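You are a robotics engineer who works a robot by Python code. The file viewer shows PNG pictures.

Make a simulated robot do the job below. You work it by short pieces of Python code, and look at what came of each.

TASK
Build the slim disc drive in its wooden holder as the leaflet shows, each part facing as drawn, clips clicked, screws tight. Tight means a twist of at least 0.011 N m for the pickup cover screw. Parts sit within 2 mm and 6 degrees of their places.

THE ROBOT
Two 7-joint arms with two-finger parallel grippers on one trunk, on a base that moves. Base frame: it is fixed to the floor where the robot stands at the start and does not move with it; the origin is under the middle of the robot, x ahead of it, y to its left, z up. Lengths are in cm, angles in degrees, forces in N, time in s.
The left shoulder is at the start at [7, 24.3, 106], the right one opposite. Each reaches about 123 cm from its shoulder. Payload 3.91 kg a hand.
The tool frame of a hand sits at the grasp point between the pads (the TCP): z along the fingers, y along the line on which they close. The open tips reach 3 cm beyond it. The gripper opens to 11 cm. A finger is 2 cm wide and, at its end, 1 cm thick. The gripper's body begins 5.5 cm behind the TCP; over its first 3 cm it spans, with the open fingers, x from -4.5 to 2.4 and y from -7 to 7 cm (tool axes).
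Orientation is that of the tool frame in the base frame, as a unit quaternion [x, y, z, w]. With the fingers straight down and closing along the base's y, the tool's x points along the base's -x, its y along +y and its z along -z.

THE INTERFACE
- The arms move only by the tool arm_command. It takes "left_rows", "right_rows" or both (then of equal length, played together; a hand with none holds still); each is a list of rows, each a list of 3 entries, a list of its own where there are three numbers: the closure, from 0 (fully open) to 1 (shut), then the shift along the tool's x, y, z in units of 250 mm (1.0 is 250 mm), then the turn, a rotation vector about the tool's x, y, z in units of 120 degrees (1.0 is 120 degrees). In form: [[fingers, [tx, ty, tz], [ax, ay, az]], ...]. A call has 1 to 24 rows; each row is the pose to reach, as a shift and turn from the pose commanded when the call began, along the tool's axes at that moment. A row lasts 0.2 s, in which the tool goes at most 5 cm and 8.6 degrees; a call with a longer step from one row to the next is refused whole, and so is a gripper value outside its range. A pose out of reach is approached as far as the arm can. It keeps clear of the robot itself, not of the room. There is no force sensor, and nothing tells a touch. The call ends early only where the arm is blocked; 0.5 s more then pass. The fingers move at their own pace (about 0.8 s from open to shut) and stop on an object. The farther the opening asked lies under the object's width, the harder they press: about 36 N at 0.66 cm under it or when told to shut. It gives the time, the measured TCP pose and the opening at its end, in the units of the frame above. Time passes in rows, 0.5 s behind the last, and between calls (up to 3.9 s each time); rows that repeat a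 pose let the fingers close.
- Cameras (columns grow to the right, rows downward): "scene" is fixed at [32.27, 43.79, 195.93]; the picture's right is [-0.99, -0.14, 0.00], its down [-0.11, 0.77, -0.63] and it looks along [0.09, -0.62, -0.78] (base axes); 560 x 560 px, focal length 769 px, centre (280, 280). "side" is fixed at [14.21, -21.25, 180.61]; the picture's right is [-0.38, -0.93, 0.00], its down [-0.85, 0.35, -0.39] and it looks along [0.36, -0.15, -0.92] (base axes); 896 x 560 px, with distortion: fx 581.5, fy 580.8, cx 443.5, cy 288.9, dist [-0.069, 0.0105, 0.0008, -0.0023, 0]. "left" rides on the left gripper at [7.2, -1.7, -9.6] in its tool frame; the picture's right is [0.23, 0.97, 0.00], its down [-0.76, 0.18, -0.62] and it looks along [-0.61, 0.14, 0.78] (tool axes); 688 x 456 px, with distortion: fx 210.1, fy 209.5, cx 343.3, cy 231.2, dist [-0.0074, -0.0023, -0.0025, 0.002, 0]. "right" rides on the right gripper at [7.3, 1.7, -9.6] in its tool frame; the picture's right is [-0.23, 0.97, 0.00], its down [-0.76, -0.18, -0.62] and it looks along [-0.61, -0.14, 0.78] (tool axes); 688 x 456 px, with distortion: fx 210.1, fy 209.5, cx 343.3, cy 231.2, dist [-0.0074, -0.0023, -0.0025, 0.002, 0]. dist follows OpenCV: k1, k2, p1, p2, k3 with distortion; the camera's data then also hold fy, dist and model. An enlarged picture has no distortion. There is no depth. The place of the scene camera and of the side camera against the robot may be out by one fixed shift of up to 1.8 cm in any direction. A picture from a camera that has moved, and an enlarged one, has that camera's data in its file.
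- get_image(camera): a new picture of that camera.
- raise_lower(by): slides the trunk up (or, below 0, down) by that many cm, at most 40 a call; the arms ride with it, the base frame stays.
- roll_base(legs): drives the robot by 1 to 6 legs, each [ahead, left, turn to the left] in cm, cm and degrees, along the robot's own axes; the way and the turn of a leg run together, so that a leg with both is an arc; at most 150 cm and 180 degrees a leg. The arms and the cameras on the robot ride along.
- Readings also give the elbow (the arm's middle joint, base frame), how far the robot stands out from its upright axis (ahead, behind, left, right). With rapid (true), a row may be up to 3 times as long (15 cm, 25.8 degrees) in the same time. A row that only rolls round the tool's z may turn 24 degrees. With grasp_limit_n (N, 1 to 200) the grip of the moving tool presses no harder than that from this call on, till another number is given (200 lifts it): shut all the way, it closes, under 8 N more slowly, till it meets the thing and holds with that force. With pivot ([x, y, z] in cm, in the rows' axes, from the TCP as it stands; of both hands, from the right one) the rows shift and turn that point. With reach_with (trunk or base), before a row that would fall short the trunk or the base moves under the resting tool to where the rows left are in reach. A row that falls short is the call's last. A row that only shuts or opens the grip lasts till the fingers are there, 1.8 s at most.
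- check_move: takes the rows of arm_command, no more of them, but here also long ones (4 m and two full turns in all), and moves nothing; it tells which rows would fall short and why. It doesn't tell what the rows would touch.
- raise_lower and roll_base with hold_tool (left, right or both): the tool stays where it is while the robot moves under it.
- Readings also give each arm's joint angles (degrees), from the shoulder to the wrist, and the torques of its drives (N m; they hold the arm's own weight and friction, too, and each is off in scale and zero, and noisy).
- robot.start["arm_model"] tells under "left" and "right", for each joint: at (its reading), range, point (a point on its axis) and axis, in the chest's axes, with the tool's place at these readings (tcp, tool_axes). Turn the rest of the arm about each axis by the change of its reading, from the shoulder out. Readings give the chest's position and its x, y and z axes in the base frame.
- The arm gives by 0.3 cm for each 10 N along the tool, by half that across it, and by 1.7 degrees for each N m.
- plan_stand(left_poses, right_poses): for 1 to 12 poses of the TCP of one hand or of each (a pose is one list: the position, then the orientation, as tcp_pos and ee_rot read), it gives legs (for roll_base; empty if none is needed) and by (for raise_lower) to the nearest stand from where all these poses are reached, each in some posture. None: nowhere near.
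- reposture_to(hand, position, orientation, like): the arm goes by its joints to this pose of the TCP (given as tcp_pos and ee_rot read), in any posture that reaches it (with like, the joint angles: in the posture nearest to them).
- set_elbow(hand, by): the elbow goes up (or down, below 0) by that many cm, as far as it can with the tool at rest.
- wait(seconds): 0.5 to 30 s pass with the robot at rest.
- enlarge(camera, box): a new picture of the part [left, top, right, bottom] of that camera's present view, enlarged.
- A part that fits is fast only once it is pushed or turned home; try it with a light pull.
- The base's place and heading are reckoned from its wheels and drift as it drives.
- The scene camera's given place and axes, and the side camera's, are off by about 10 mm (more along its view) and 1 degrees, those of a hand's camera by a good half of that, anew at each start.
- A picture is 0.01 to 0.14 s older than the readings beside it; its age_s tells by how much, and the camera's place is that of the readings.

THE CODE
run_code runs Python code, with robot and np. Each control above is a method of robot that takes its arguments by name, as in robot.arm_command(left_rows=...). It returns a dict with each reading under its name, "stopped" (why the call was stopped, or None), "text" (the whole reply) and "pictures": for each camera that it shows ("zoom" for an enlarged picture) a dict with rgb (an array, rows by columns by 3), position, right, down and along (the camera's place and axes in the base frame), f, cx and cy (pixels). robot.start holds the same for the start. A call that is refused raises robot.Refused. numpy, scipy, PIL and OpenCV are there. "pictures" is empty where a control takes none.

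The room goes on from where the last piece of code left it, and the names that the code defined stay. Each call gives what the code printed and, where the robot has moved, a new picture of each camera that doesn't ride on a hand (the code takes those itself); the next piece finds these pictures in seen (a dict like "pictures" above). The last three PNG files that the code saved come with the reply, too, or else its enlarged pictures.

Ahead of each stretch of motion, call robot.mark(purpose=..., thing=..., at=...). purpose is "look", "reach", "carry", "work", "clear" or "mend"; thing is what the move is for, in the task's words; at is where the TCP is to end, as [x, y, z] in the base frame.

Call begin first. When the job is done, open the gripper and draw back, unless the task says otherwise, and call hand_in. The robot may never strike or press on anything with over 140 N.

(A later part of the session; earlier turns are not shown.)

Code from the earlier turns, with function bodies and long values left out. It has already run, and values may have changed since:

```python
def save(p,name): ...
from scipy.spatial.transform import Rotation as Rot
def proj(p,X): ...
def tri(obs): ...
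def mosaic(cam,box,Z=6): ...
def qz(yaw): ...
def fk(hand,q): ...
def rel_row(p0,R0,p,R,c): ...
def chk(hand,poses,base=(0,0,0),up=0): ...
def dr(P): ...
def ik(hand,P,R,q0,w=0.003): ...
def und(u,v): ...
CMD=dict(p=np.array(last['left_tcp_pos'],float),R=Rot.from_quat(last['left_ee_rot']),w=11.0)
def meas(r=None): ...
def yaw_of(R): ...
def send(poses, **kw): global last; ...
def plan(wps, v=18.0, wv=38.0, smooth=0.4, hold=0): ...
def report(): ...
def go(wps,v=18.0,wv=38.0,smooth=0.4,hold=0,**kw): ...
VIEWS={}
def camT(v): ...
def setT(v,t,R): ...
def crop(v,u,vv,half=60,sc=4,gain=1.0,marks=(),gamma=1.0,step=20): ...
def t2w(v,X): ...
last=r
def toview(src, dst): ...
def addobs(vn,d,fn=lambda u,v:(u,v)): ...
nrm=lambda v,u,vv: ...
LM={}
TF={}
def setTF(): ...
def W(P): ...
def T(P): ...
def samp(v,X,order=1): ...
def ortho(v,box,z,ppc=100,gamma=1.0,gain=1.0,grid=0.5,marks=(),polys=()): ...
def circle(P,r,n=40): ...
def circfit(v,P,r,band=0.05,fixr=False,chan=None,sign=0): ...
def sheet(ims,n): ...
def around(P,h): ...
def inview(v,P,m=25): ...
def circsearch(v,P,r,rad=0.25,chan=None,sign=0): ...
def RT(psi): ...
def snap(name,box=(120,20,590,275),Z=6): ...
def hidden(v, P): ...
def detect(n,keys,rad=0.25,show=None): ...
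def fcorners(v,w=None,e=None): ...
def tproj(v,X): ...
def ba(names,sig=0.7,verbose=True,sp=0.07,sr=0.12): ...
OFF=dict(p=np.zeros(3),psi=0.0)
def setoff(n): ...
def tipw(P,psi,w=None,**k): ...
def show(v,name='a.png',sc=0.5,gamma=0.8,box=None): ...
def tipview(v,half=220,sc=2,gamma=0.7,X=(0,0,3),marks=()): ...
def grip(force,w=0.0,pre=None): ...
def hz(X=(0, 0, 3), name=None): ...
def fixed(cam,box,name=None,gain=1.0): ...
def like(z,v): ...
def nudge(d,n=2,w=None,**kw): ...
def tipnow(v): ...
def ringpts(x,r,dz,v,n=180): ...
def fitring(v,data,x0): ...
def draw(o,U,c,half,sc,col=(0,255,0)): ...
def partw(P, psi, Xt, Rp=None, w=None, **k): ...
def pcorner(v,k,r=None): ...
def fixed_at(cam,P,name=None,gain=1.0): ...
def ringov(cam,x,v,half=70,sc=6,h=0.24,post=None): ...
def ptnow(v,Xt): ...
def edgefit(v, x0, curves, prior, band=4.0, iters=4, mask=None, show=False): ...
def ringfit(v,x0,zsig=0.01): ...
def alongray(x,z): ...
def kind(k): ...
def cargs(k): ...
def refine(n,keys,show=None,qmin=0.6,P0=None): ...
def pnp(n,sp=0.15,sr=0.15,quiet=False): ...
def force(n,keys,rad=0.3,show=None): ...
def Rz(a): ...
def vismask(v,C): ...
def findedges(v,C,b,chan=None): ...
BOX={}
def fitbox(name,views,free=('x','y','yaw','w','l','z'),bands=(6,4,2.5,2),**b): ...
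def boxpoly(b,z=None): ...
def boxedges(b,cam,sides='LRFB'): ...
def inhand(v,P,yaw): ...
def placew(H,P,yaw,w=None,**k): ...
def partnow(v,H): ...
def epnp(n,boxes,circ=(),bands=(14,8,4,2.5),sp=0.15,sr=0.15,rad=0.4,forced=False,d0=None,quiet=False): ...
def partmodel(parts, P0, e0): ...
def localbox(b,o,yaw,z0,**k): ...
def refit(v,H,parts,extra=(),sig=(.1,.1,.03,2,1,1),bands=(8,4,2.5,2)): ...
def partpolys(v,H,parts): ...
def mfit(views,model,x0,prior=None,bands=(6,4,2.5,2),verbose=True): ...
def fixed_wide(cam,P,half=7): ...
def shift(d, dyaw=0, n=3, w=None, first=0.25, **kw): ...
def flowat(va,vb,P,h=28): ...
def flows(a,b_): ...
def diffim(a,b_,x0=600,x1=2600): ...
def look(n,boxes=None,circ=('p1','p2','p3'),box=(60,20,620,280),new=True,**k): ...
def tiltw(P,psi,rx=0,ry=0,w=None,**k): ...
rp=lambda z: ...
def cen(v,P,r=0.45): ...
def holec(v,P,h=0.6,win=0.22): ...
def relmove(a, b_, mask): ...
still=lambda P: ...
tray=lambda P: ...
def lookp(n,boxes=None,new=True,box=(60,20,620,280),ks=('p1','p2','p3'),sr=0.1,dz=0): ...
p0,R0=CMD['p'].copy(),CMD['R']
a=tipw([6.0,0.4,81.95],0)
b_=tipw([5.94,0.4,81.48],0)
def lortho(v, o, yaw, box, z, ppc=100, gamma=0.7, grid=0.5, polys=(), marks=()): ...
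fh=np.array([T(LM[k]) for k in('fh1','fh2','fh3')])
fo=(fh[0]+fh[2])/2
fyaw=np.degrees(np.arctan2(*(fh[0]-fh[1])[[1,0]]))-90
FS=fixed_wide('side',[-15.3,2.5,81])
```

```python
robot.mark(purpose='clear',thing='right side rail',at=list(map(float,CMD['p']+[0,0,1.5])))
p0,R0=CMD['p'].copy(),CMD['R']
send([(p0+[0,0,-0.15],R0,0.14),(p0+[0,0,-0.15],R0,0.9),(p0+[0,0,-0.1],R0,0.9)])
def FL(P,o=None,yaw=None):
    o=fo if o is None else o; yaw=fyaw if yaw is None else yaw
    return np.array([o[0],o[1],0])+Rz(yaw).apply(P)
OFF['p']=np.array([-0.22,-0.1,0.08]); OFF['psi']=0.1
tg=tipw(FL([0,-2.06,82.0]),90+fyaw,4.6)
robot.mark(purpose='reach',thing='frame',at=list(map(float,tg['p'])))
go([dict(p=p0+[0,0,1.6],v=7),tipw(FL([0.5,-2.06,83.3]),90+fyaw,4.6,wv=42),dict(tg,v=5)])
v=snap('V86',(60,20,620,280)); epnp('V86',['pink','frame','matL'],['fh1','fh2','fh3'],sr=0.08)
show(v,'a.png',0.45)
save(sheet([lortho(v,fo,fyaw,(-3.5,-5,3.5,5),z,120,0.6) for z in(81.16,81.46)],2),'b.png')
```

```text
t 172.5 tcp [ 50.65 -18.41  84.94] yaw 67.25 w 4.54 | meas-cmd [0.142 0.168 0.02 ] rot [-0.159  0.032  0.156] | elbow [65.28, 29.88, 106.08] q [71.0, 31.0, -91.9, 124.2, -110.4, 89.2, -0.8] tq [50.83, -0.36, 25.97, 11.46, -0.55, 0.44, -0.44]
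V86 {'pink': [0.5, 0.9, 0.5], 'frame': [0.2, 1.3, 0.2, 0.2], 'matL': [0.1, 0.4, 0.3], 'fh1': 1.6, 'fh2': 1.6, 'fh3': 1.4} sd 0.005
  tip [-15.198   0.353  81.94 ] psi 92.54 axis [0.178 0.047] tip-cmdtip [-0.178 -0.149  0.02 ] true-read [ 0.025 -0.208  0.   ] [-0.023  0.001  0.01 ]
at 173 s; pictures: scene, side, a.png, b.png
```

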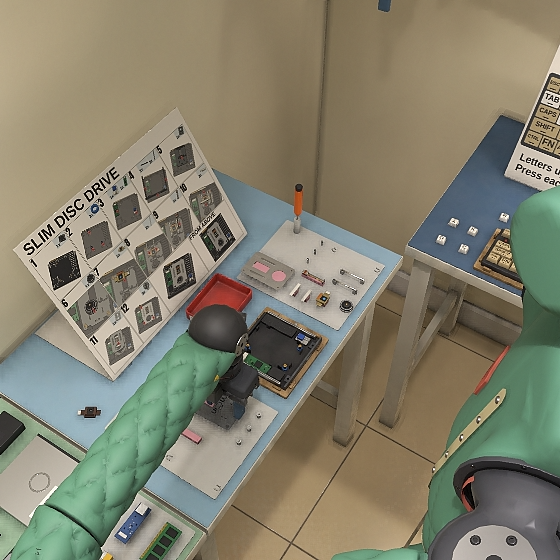

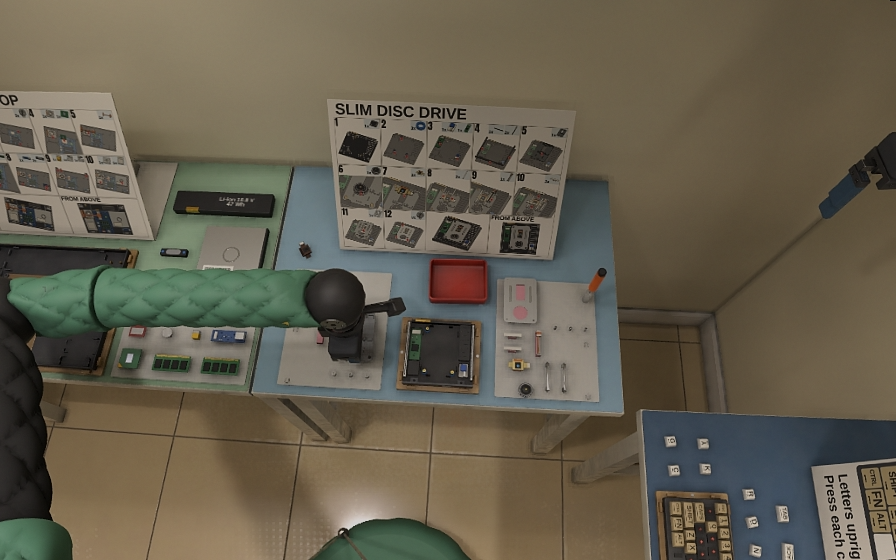

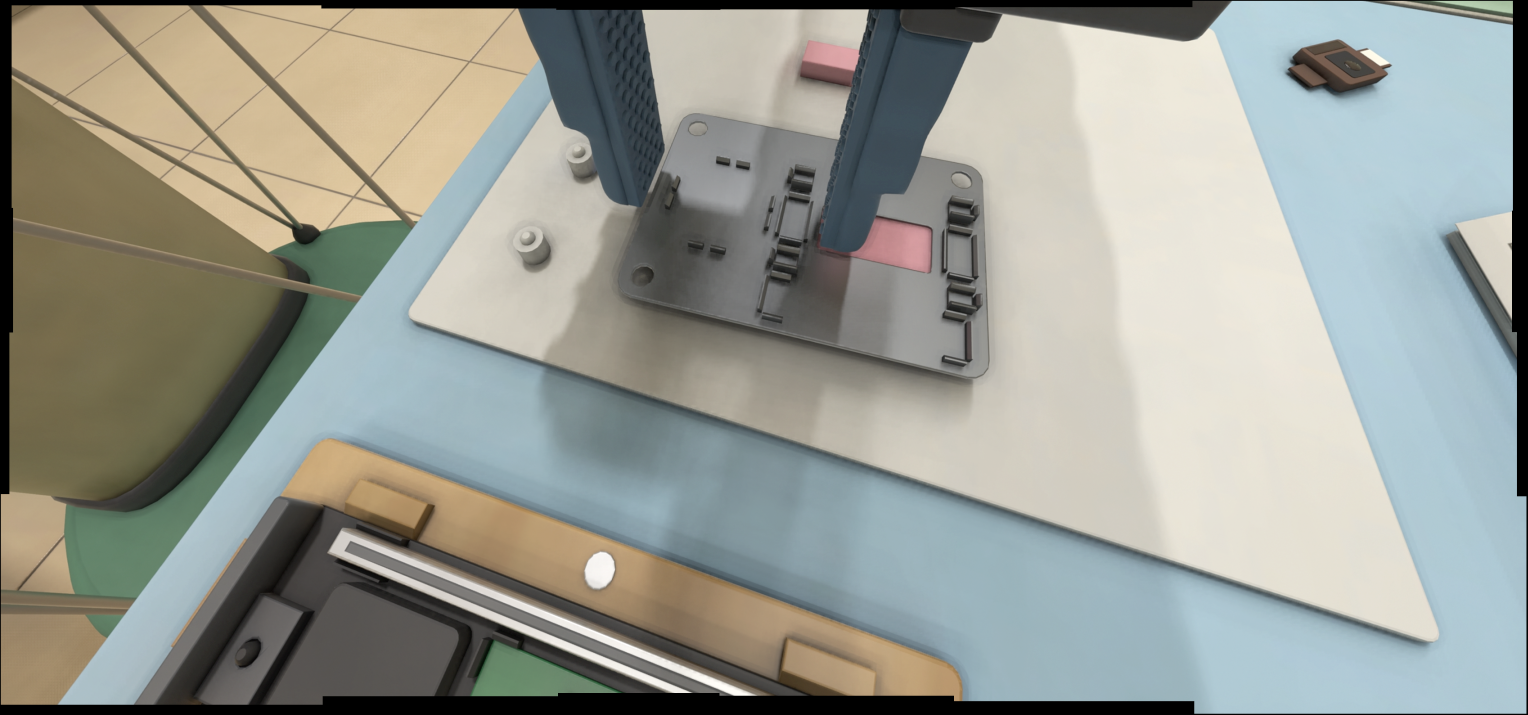

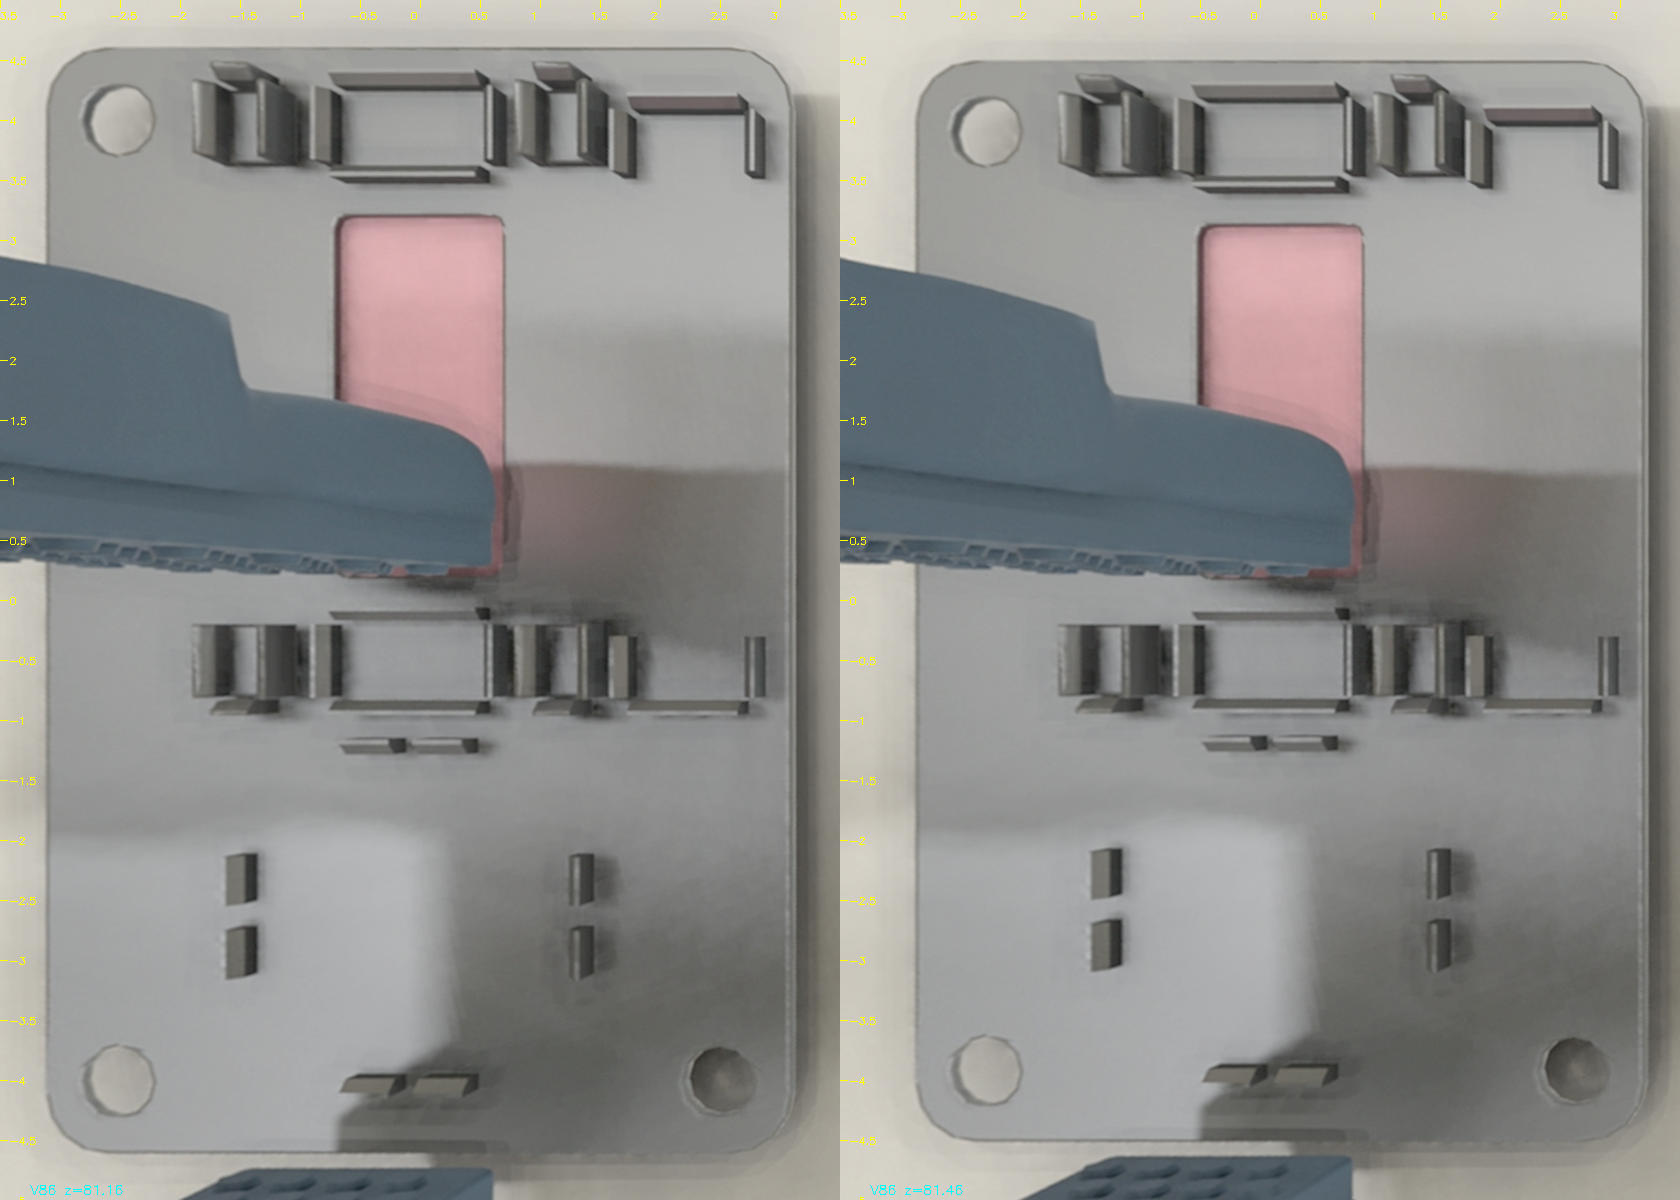

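```python
robot.mark(purpose='reach',thing='frame',at=list(map(float,CMD['p']-[0,0,0.76])))
shift([-0.035,0.04,-0.78],0,4,w=4.45)
send([(CMD['p'],CMD['R'],3.72)],grasp_limit_n=15); report()
v=snap('V87',(60,20,620,280)); epnp('V87',['pink','matL'],['wl'],sr=0.08)
fitbox('frame2',['V87'],free=('x','y','yaw','z'),**dict(BOX['frame'],w=6.2,l=9.2,z=81.16))
save(sheet([lortho(v,fo,fyaw,(-3.5,-5,3.5,5),z,120,0.6) for z in(81.16,)],1),'b.png')
```

```text
t 173.6 tcp [ 50.49 -18.32  84.16] yaw 67.25 w 4.54 | meas-cmd [-0.069  0.243  0.02 ] rot [-0.095 -0.063  0.156] | elbow [65.16, 29.81, 105.6] q [70.5, 31.1, -92.3, 123.8, -111.1, 88.8, -1.0] tq [49.97, 0.43, 25.02, 11.77, -0.31, 0.18, -0.27]
t 174.6 tcp [ 50.5  -18.35  84.17] yaw 67.25 w 3.97 | meas-cmd [-0.059  0.213  0.03 ] rot [0.128 0.222 0.156] | elbow [65.23, 29.8, 105.57] q [70.6, 31.0, -92.3, 123.7, -111.1, 88.9, -1.0] tq [48.46, 0.56, 25.18, 10.98, -0.27, 0.3, -0.38]
V87 {'pink': [0.6, 1.0, 0.2], 'matL': [0.1, 0.0, 0.1], 'wl': 0.2} sd 0.007
  tip [-15.225   0.412  81.153] psi 92.53 axis [0.024 0.027] tip-cmdtip [-0.17  -0.13   0.013] true-read [-0.004  0.014 -0.017] [-0.16  -0.236  0.003]
frame2  fit [-15.297   2.492   2.536  81.197] n 71 med 0.04
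at 175 s; pictures: scene, side, b.png
```

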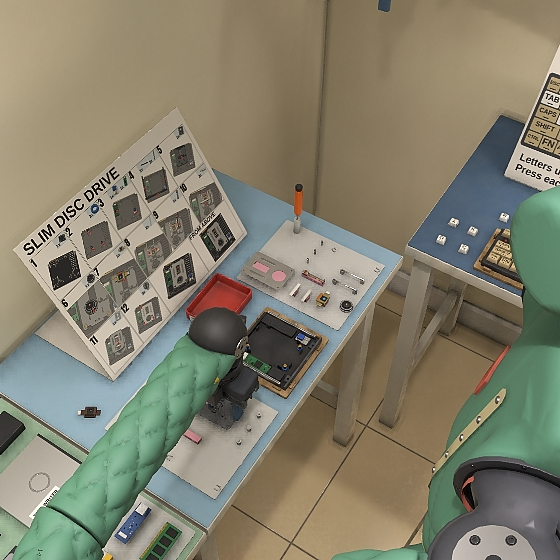

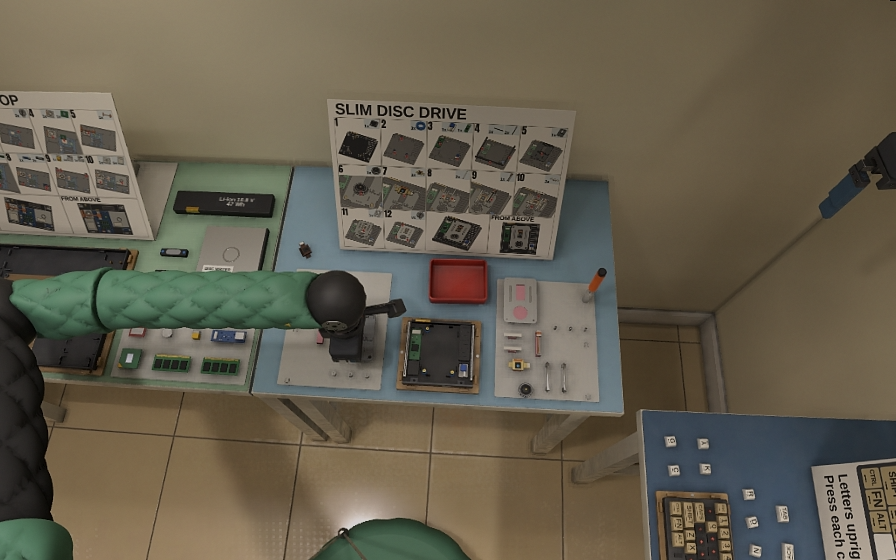

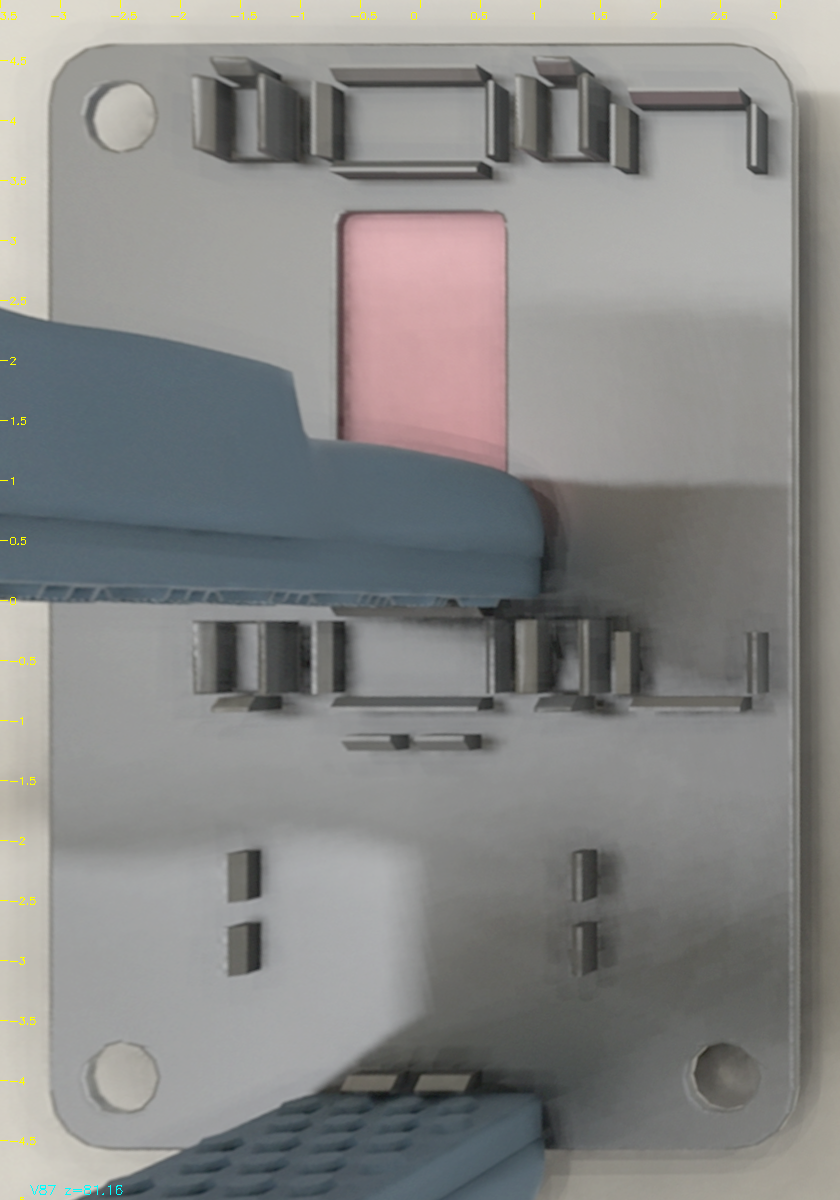

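```python
FRM=[dict(c=[0,0],yaw=0,w=6.2,l=9.2,z=0.1,t=0.1,m=0.7,n=24),dict(c=[0,1.7],yaw=0,w=1.4,l=3.0,z=0.1,t=0,m=0.2,n=12,sides='RB')]
HF=refit(v,inhand(v,[fo[0]+0.02,fo[1]+0.03,81.06],fyaw),FRM,sig=(.1,.1,.02,2,.3,.3)); print(partnow(v,HF))
Fseat=np.array([0,0.4,81.15])
OFF['p']=np.array([-0.2,-0.14,0.04]); OFF['psi']=0.1
tg=placew(HF,Fseat+[0,0,1.05],0)
robot.mark(purpose='carry',thing='frame onto the three posts',at=list(map(float,tg['p'])))
go([dict(p=CMD['p']+[0,0,2.0],v=6),placew(HF,Fseat+[-0.4,0,2.0],0,v=14),dict(tg,v=4)])
fitbox('railR',['V70','V71','V83'][2:],free=('yaw',),z=81.682); BOX['railR']['yaw']=0; BOX['railL'].update(c=[-5.95,0.4],yaw=0)
TRAY=['gold','railL','railR','bezS','lugR','lugL','lever2']
v=lookp('V88',ks=(),sr=0.05); HF2=refit(v,HF,FRM,sig=(.1,.1,.02,2,.5,.5)); print(partnow(v,HF),partnow(v,HF2))
show(v,'a.png',0.45)
```

```text
fit [ 0.009  0.004  0.033  0.094  0.045 -0.02 ] n 86 med 0.07
(array([-15.3  ,   2.494,  81.093]), array([ 2.564,  0.045, -0.02 ]))
t 177.1 tcp [ 42.21 -31.28  85.29] yaw 64.58 w 3.97 | meas-cmd [0.04  0.164 0.07 ] rot [-0.101  0.3   -0.01 ] | elbow [65.18, 13.79, 103.88] q [70.3, 13.9, -92.2, 117.2, -110.5, 92.2, 6.0] tq [51.75, -4.14, 27.03, 10.57, -0.35, 0.26, -0.44]
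railR  fit [0.109] n 51 med 0.49
V88 {'gold': [0.4, 0.4, 0.5, 0.2], 'railL': [0.2, 0.3, 0.6, 0.3], 'railR': [0.6, 0.5, 0.5, 0.1], 'bezS': [0.7, 0.1], 'lugR': [0.3, 1.8, 0.5], 'lugL': [0.2, 0.4], 'lever2': [0.0, 0.7, 0.3]} sd 0.005
  tip [ 0.014 -1.682 82.242] psi 89.75 axis [ 0.214 -0.041] tip-cmdtip [-0.164 -0.139  0.023] true-read [-0.006 -0.101 -0.048] [ 0.008 -0.163 -0.104]
  fit [-0.034  0.003 -0.005 -0.066 -0.819  0.151] n 80 med 0.38
(array([ 0.041,  0.401, 82.18 ]), array([-0.215, -0.143, -0.085])) (array([ 0.007,  0.403, 82.175]), array([-0.28 , -0.961,  0.066]))
at 177 s; pictures: scene, side, a.png
```

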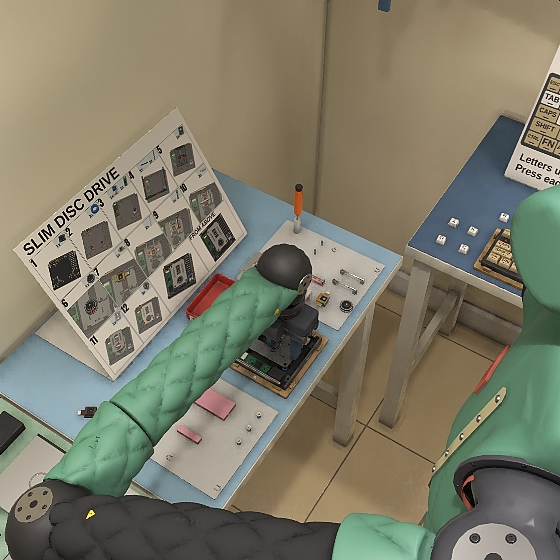

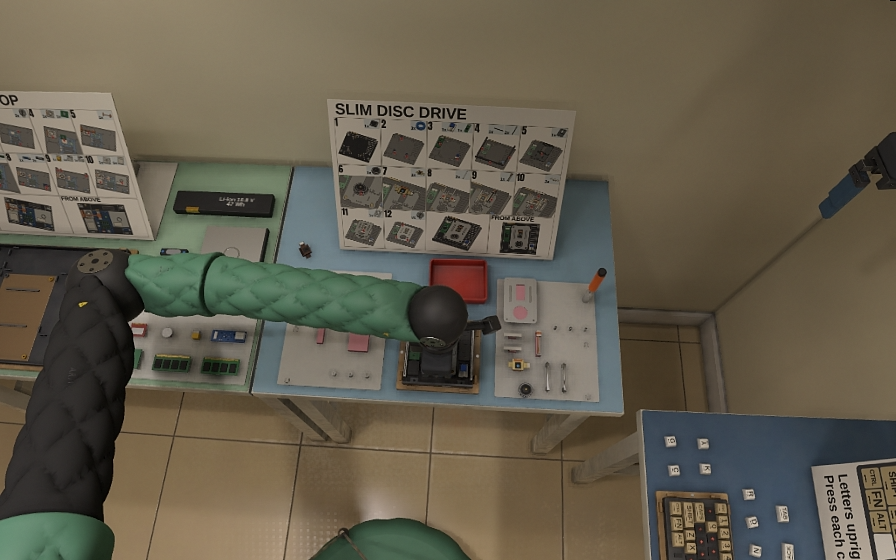

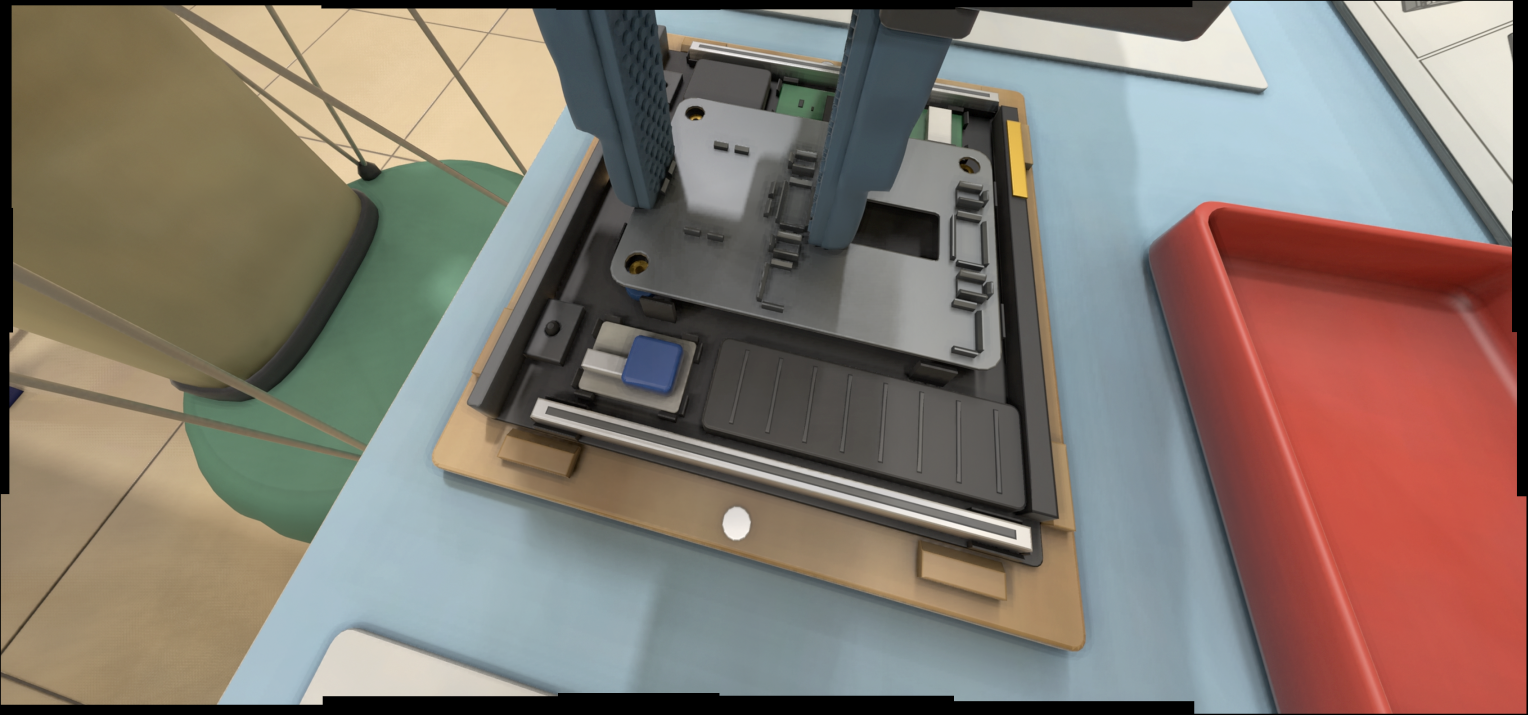

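```python
va=VIEWS['V87']
print([np.round(flowat(va,v,FL(P,[-15.3,2.494],2.564),20),1) for P in([2.3,4.1,81.3],[2.3,-0.9,81.3],[1.4,-2.6,81.3],[-1.4,-2.6,81.3],[-1.3,4,81.4])])
P,e=partnow(v,HF); Rf=Rot.from_euler('zyx',e,degrees=True)
holes=[P+Rf.apply([x,y,0.1]) for x,y in((-2.5,4),(-2.5,-4),(2.5,-4))]
save(sheet([ortho(v,(h[0]-.7,h[1]-.7,h[0]+.7,h[1]+.7),h[2],400,0.55,polys=[circle(h,0.29),circle(T(LM[k]),0.1),circle(T(LM[k]),0.26)]) for h,k in zip(holes,('p1','p2','p3'))],3),'a.png')
```

```text
[array([-117. , -182.5]), array([23.2, 67.2]), array([-0.4,  0. ]), array([-0.1, -0.2]), array([-90.6, -15.6])]
at 177 s; pictures: a.png
```

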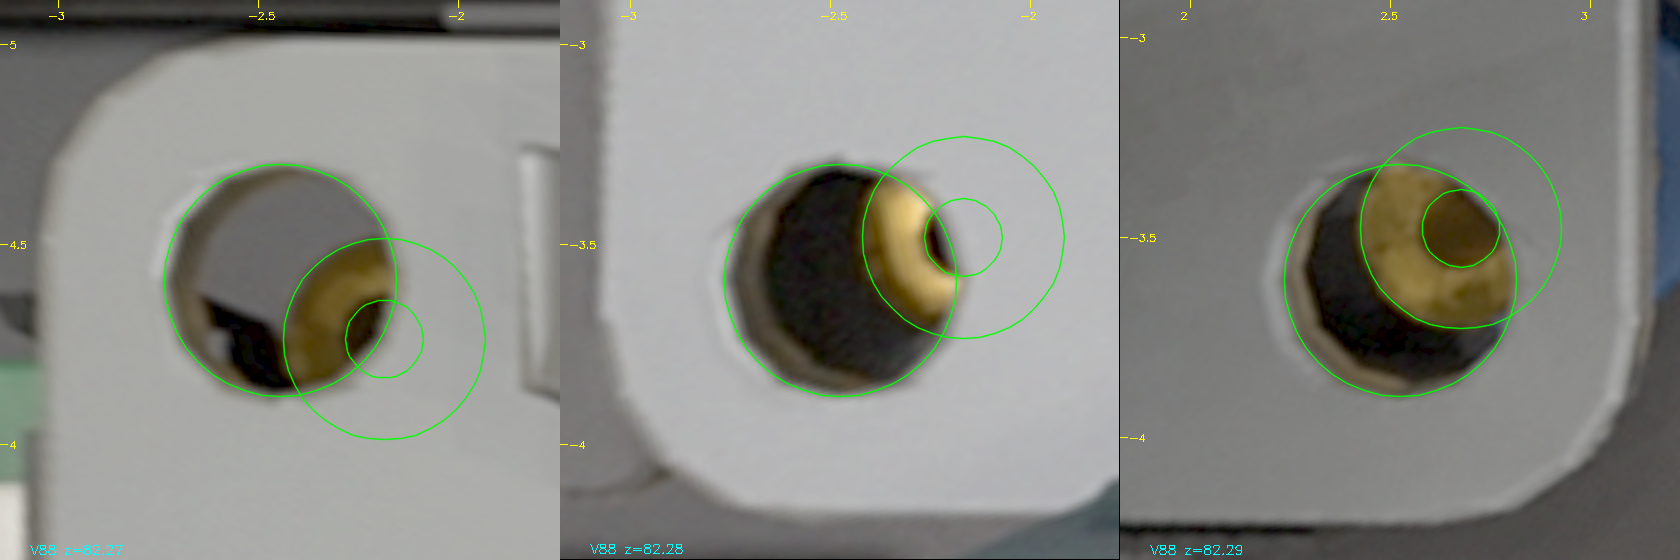

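```python
robot.mark(purpose='carry',thing='frame onto the three posts',at=list(map(float,CMD['p']-[0,0,1.0])))
shift([-0.03,0.0,-0.93],0.2,6,first=0.1)
v=lookp('V89',sr=0.05); HF3=refit(v,HF,FRM,sig=(.1,.1,.02,2,.5,.5)); print(partnow(v,HF),partnow(v,HF3))
P,e=partnow(v,HF); Rf=Rot.from_euler('zyx',e,degrees=True)
holes=[P+Rf.apply([x,y,0.1]) for x,y in((-2.5,4),(-2.5,-4),(2.5,-4))]
save(sheet([ortho(v,(h[0]-1,h[1]-1,h[0]+1,h[1]+1),h[2],280,0.55,polys=[circle(h,0.29),circle(T(LM[k]),0.1)]) for h,k in zip(holes,('p1','p2','p3'))],3),'a.png')
```

```text
t 178.4 tcp [ 42.24 -31.37  84.3 ] yaw 64.99 w 3.97 | meas-cmd [0.057 0.046 0.01 ] rot [0.057 0.265 0.203] | elbow [64.66, 14.02, 103.35] q [69.7, 13.9, -92.7, 116.8, -111.2, 91.8, 6.3] tq [52.74, -4.11, 28.88, 11.27, -0.49, 0.21, -0.36]
V89 pnp {'p1': 0.1, 'p2': 0.4, 'p3': 0.5} true-read [-0.065 -0.181  0.005] [-0.002 -0.015 -0.038]
  tip [ 0.02  -1.706 81.305] psi 90.23 axis [  0.148  -0.222 -57.299] tip-cmdtip [-0.128 -0.164  0.015]
  fit [-0.025  0.016 -0.035 -0.433 -0.282 -0.391] n 80 med 0.43
(array([ 0.029,  0.376, 81.235]), array([ 0.264, -0.077, -0.266])) (array([ 0.004,  0.392, 81.201]), array([-0.168, -0.359, -0.657]))
at 178 s; pictures: scene, side, a.png
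```

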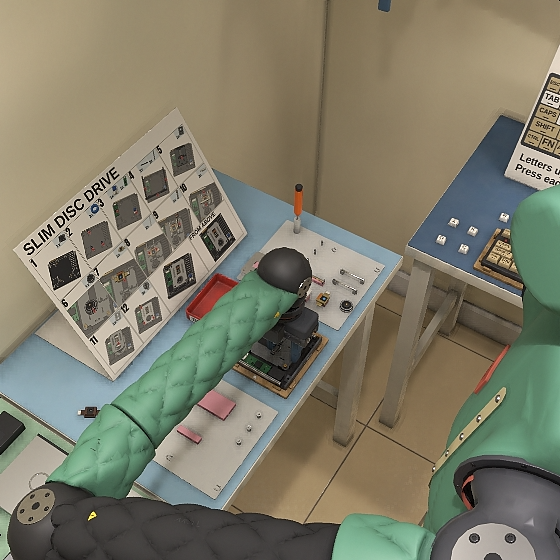

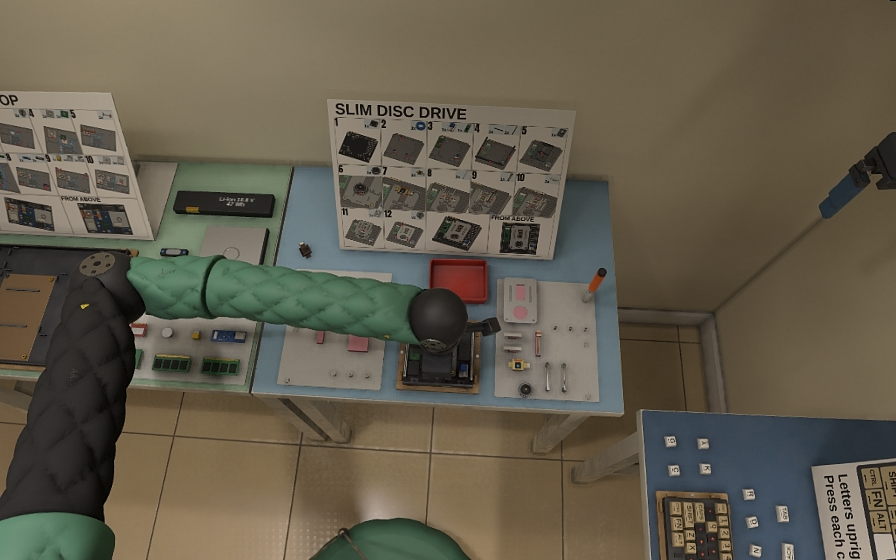

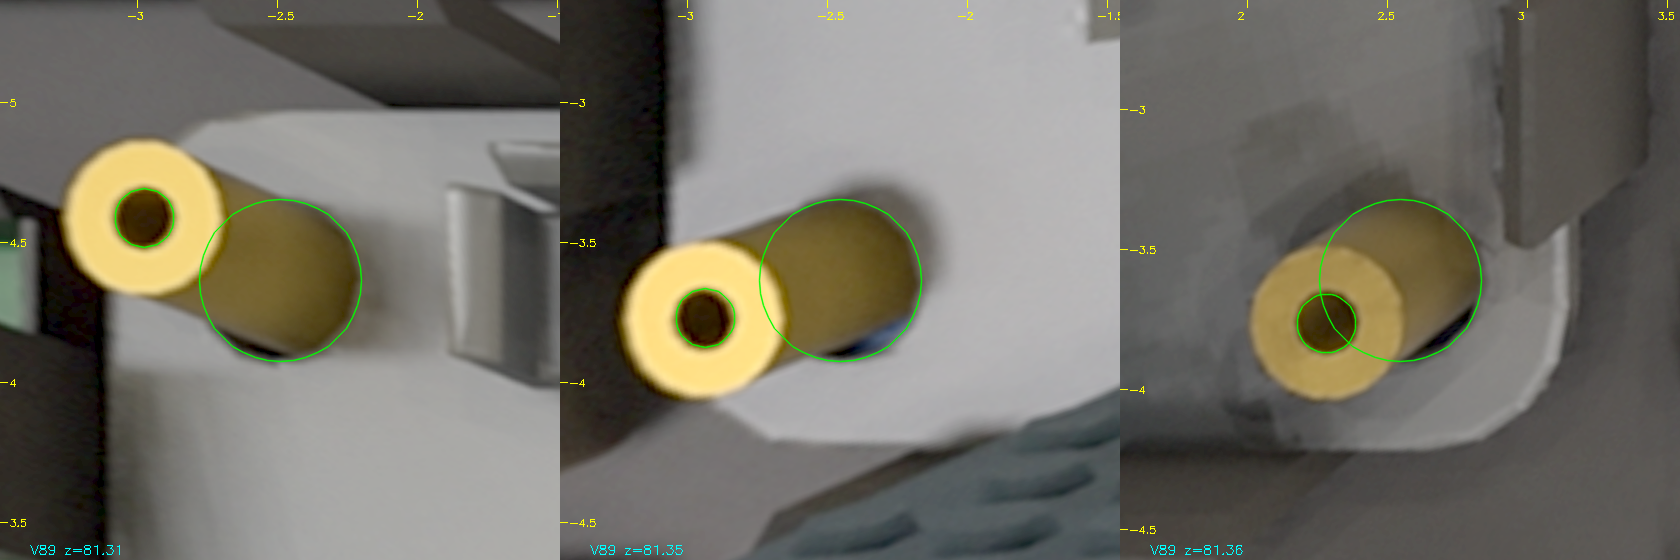

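```python
robot.mark(purpose='clear',thing='frame',at=list(map(float,CMD['p'])))
send([(CMD['p'],CMD['R'],4.4),(CMD['p']+[0,0,0.05],CMD['R'],4.4)]); report()
v=lookp('V90',sr=0.05); HF4=refit(v,inhand(v,Fseat+[0,0,0.05],0),FRM,sig=(.05,.05,.1,1,1,1)); print(partnow(v,HF4))
save(sheet([ortho(VIEWS[n],(-3.6,-4.8,3.6,5.6),81.25,110,0.6) for n in('V89','V90')],2),'a.png')
```

```text
t 179.2 tcp [ 42.22 -31.24  84.43] yaw 64.99 w 4.43 | meas-cmd [0.037 0.176 0.09 ] rot [0.153 0.326 0.203] | elbow [65.14, 13.99, 102.96] q [69.8, 13.9, -92.6, 116.7, -111.1, 91.9, 6.3] tq [50.95, -3.58, 26.96, 11.45, -0.28, 0.26, -0.53]
V90 {'gold': [0.3, 0.5, 0.2, 0.2], 'railL': [0.2, 0.2, 0.5, 0.3], 'railR': [0.6, 0.8, 0.5, 0.3], 'bezS': [0.8, 0.1], 'lugR': [0.0, 1.3, 0.3], 'lugL': [0.2, 0.7], 'lever2': [0.0, 1.1, 0.5], 'p1': 0.5, 'p3': 0.2} sd 0.003
  tip [ 0.012 -1.658 81.37 ] psi 90.11 axis [ 0.107 -0.153] tip-cmdtip [-0.135 -0.116  0.03 ] true-read [ 0.038 -0.063 -0.06 ] [-0.102 -0.132 -0.154]
  fit [-0.01   0.022 -0.021  0.14  -0.664 -0.056] n 72 med 0.21
(array([-0.01 ,  0.422, 81.179]), array([ 0.14 , -0.664, -0.056]))
at 179 s; pictures: scene, side, a.png
```

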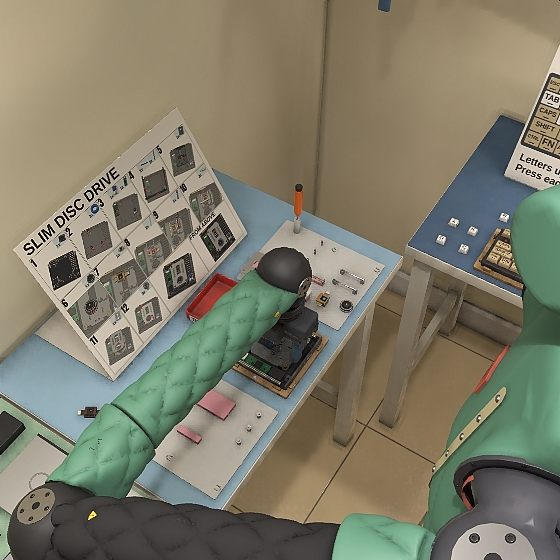

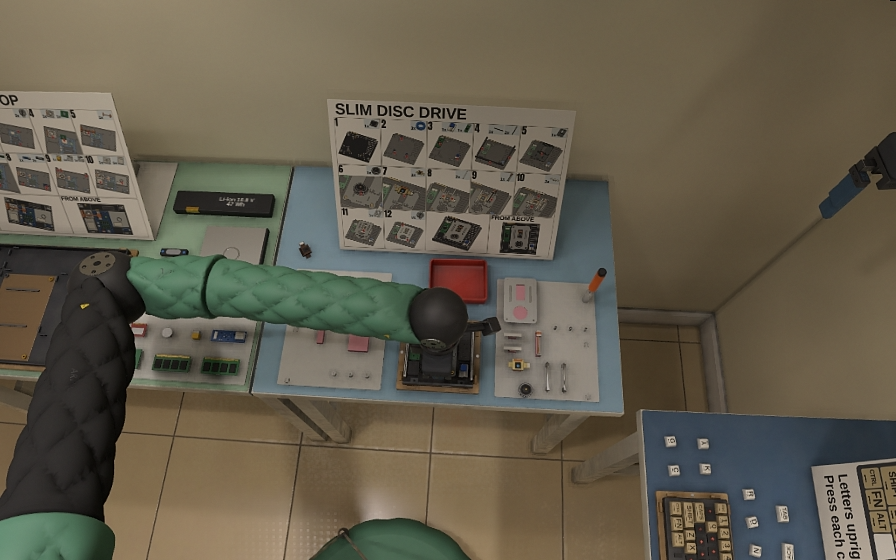

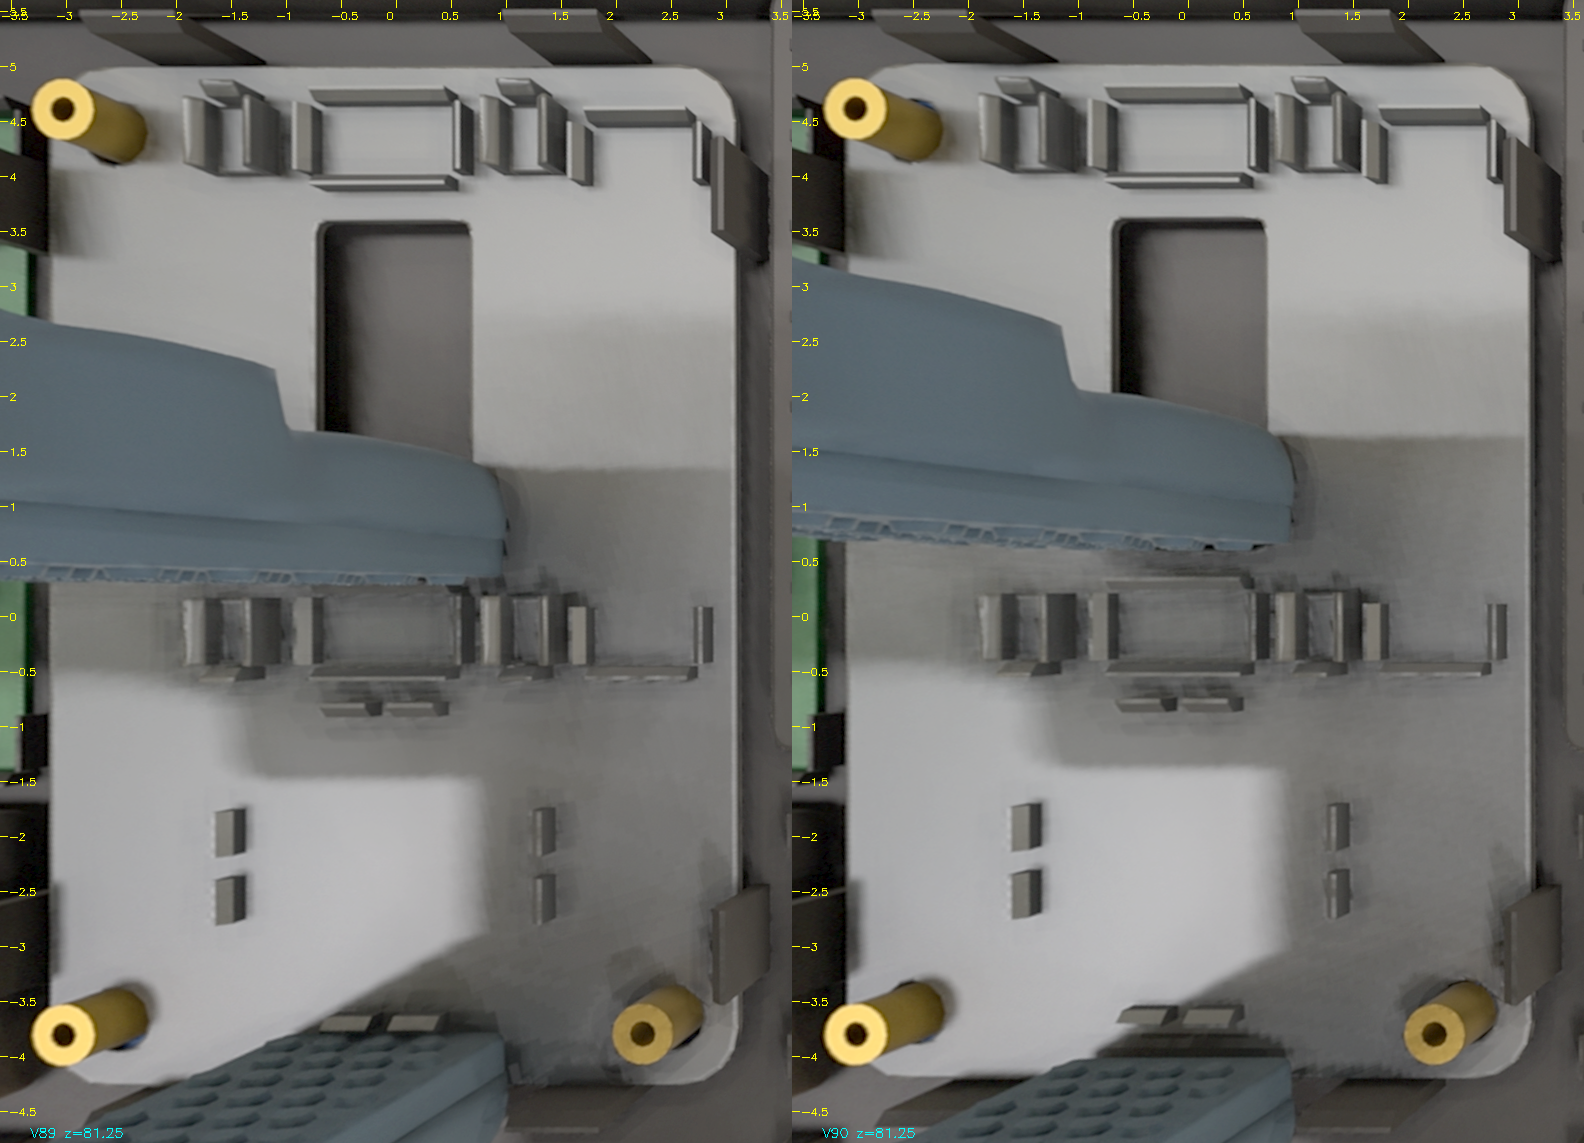

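```python
import copy
RV={}
for n in('V63','V64','V65','V68','V69','V70','V73','V76','V83'):
    m=n+'s'; VIEWS[m]=dict(VIEWS[n],name=m); v_=VIEWS[m]
    d=np.r_[v_['tp']-v_['tcp'],np.degrees((v_['tR']*v_['R'].inv()).as_rotvec())]
    cs=[c for c in('wr','wl','sp','ch2','ch3','ch1') if inview(v_,T(LM[c]),45) and vismask(v_,np.array([LM[c]]))[0]]
    epnp(m,['matR'],cs,d0=d,sr=0.08,rad=0.2)
def crop3(n,P,half=130,sc=2,g=0.75):
    v_=VIEWS[n]; u=proj(v_,W(P)); return np.rot90(crop(v_,u[0],u[1],half,sc,gamma=g,step=100000),2).copy()
save(sheet([crop3(n,[15.7,-5.8,81],200,1) for n in('V63s','V68s','V73s','V83s')]+[crop3(n,[14.3,-1.4,81],200,1) for n in('V63s','V68s','V73s','V83s')],4),'a.png')
```

```text
V63s {'matR': [0.1, 0.2, 0.1], 'wr': 0.5, 'sp': 0.7} sd 0.024
  tip [ 4.598 -2.673 82.129] psi 0.11 axis [-0.121  0.116] tip-cmdtip [-0.192 -0.023  0.039] true-read [ 0.064 -0.076 -0.031] [-0.139  0.005  0.017]
V64s {'matR': [0.0, 0.0, 0.2], 'wr': 0.3, 'sp': 0.8} sd 0.022
  tip [ 4.64  -2.809 81.664] psi 0.17 axis [-0.029  0.365] tip-cmdtip [-0.15  -0.039  0.734] true-read [-0.027  0.024 -0.176] [-0.055 -0.007 -0.03 ]
V65s {'matR': [0.2, 0.2, 0.1], 'wl': 0.4, 'sp': 0.6} sd 0.014
  tip [ 4.741 -4.38  81.928] psi -0.11 axis [-0.025 -8.003] tip-cmdtip [-0.149 -0.07   0.018] true-read [-0.068 -0.059 -0.071] [-0.055  0.044 -0.011]
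V68s {'matR': [0.3, 0.3, 0.1], 'wr': 3.1, 'sp': 1.0} sd 0.02
  tip [26.016 -1.464 81.737] psi 1.05 axis [-0.101 -0.212] tip-cmdtip [-0.264 -0.052 -0.013] true-read [-0.048 -0.047 -0.073] [ 0.021 -0.052  0.012]
V69s {'matR': [0.2, 0.4, 0.1], 'wr': 3.8, 'sp': 0.6} sd 0.017
  tip [26.13  -1.577 80.793] psi 1.36 axis [ 0.27  -0.084] tip-cmdtip [-0.21  -0.095  0.033] true-read [-0.04  -0.03  -0.117] [-0.008  0.032  0.095]
V70s {'matR': [0.0, 0.1, 0.3], 'sp': 1.1, 'ch2': 0.1, 'ch3': 0.3} sd 0.019
  tip [ 5.924  0.356 81.965] psi -0.09 axis [ 0.387 -0.196] tip-cmdtip [-0.181 -0.04   0.043] true-read [-0.112  0.027 -0.085] [-0.118 -0.043 -0.072]
V73s {'matR': [0.0, 0.1, 0.0], 'sp': 0.6, 'ch2': 0.1, 'ch3': 0.4} sd 0.022
  tip [ 5.952 -3.765 82.231] psi -0.22 axis [ 0.209 19.53 ] tip-cmdtip [-0.128 -0.035  0.089] true-read [-0.005 -0.073  0.031] [-0.163 -0.027 -0.044]
V76s {'matR': [0.0, 0.1, 0.2], 'sp': 0.6, 'ch2': 0.1, 'ch3': 0.2} sd 0.021
  tip [ 5.931 -3.793 82.474] psi -0.22 axis [ 0.077 19.26 ] tip-cmdtip [-0.144 -0.003  0.112] true-read [-0.018 -0.043  0.03 ] [-0.072 -0.024 -0.059]
V83s {'matR': [0.0, 0.3, 0.3], 'sp': 0.6, 'ch2': 0.2, 'ch3': 0.5} sd 0.017
  tip [ 5.908  0.363 81.538] psi 0.02 axis [-0.07  -0.034] tip-cmdtip [-0.192 -0.077  0.078] true-read [ 0.042 -0.049 -0.002] [-0.034  0.026  0.036]
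at 179 s; pictures: a.png
```

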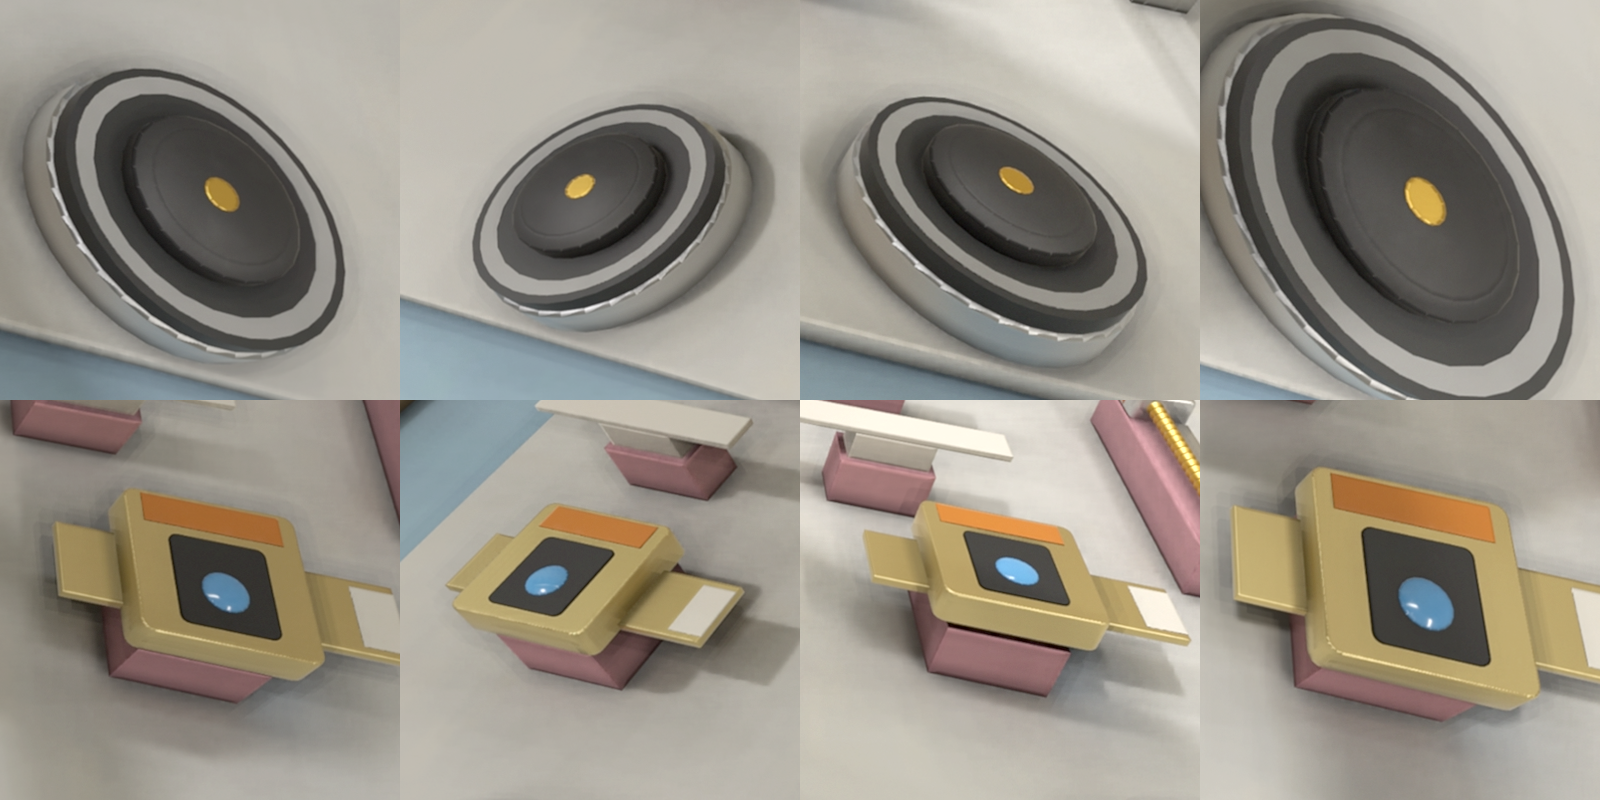

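```python
RVS=[VIEWS[n] for n in('V63s','V68s','V73s','V83s')]
sp=T(LM['sp']); print(sp)
def arc(c,r,z,cam=None,side=0,n=40):
    a=np.linspace(0,2*np.pi,n,endpoint=False)
    if side: a=np.arctan2(cam[1]-c[1],cam[0]-c[0])+(0 if side>0 else np.pi)+np.linspace(-1.1,1.1,n)
    return np.c_[c[0]+r*np.cos(a),c[1]+r*np.sin(a),np.full(len(a),z)]
for nm,r,z,side in(('grey outer',1.14,80.95,0),('black top',1.23,80.95,-1),('base bottom',1.3,80.27,1),('base top',1.3,80.7,1)):
    print(nm,end=''); x0=[sp[0],sp[1],r,z]; mfit(RVS,lambda x,c:[arc(x[:2],x[2],x[3],c,side)],x0,prior=lambda x:(x-x0)/np.array([.02,.02,.05,.3]),bands=(8,5,3,2))
save(sheet([ortho(v_,(11.8,-7.6,18.2,0),z,70,0.75) for z in(80.95,81.5) for v_ in RVS],4),'a.png')
```

```text
[15.704 -5.804 81.336]
grey outer  fit [15.697 -5.81   1.159 81.052] n 157 med 0.24
black top  fit [15.697 -5.81   1.245 81.032] n 159 med 0.24
base bottom  fit [15.696 -5.807  1.289 80.285] n 140 med 0.21
base top  fit [15.694 -5.807  1.236 80.789] n 160 med 0.25
at 179 s; pictures: a.png
```

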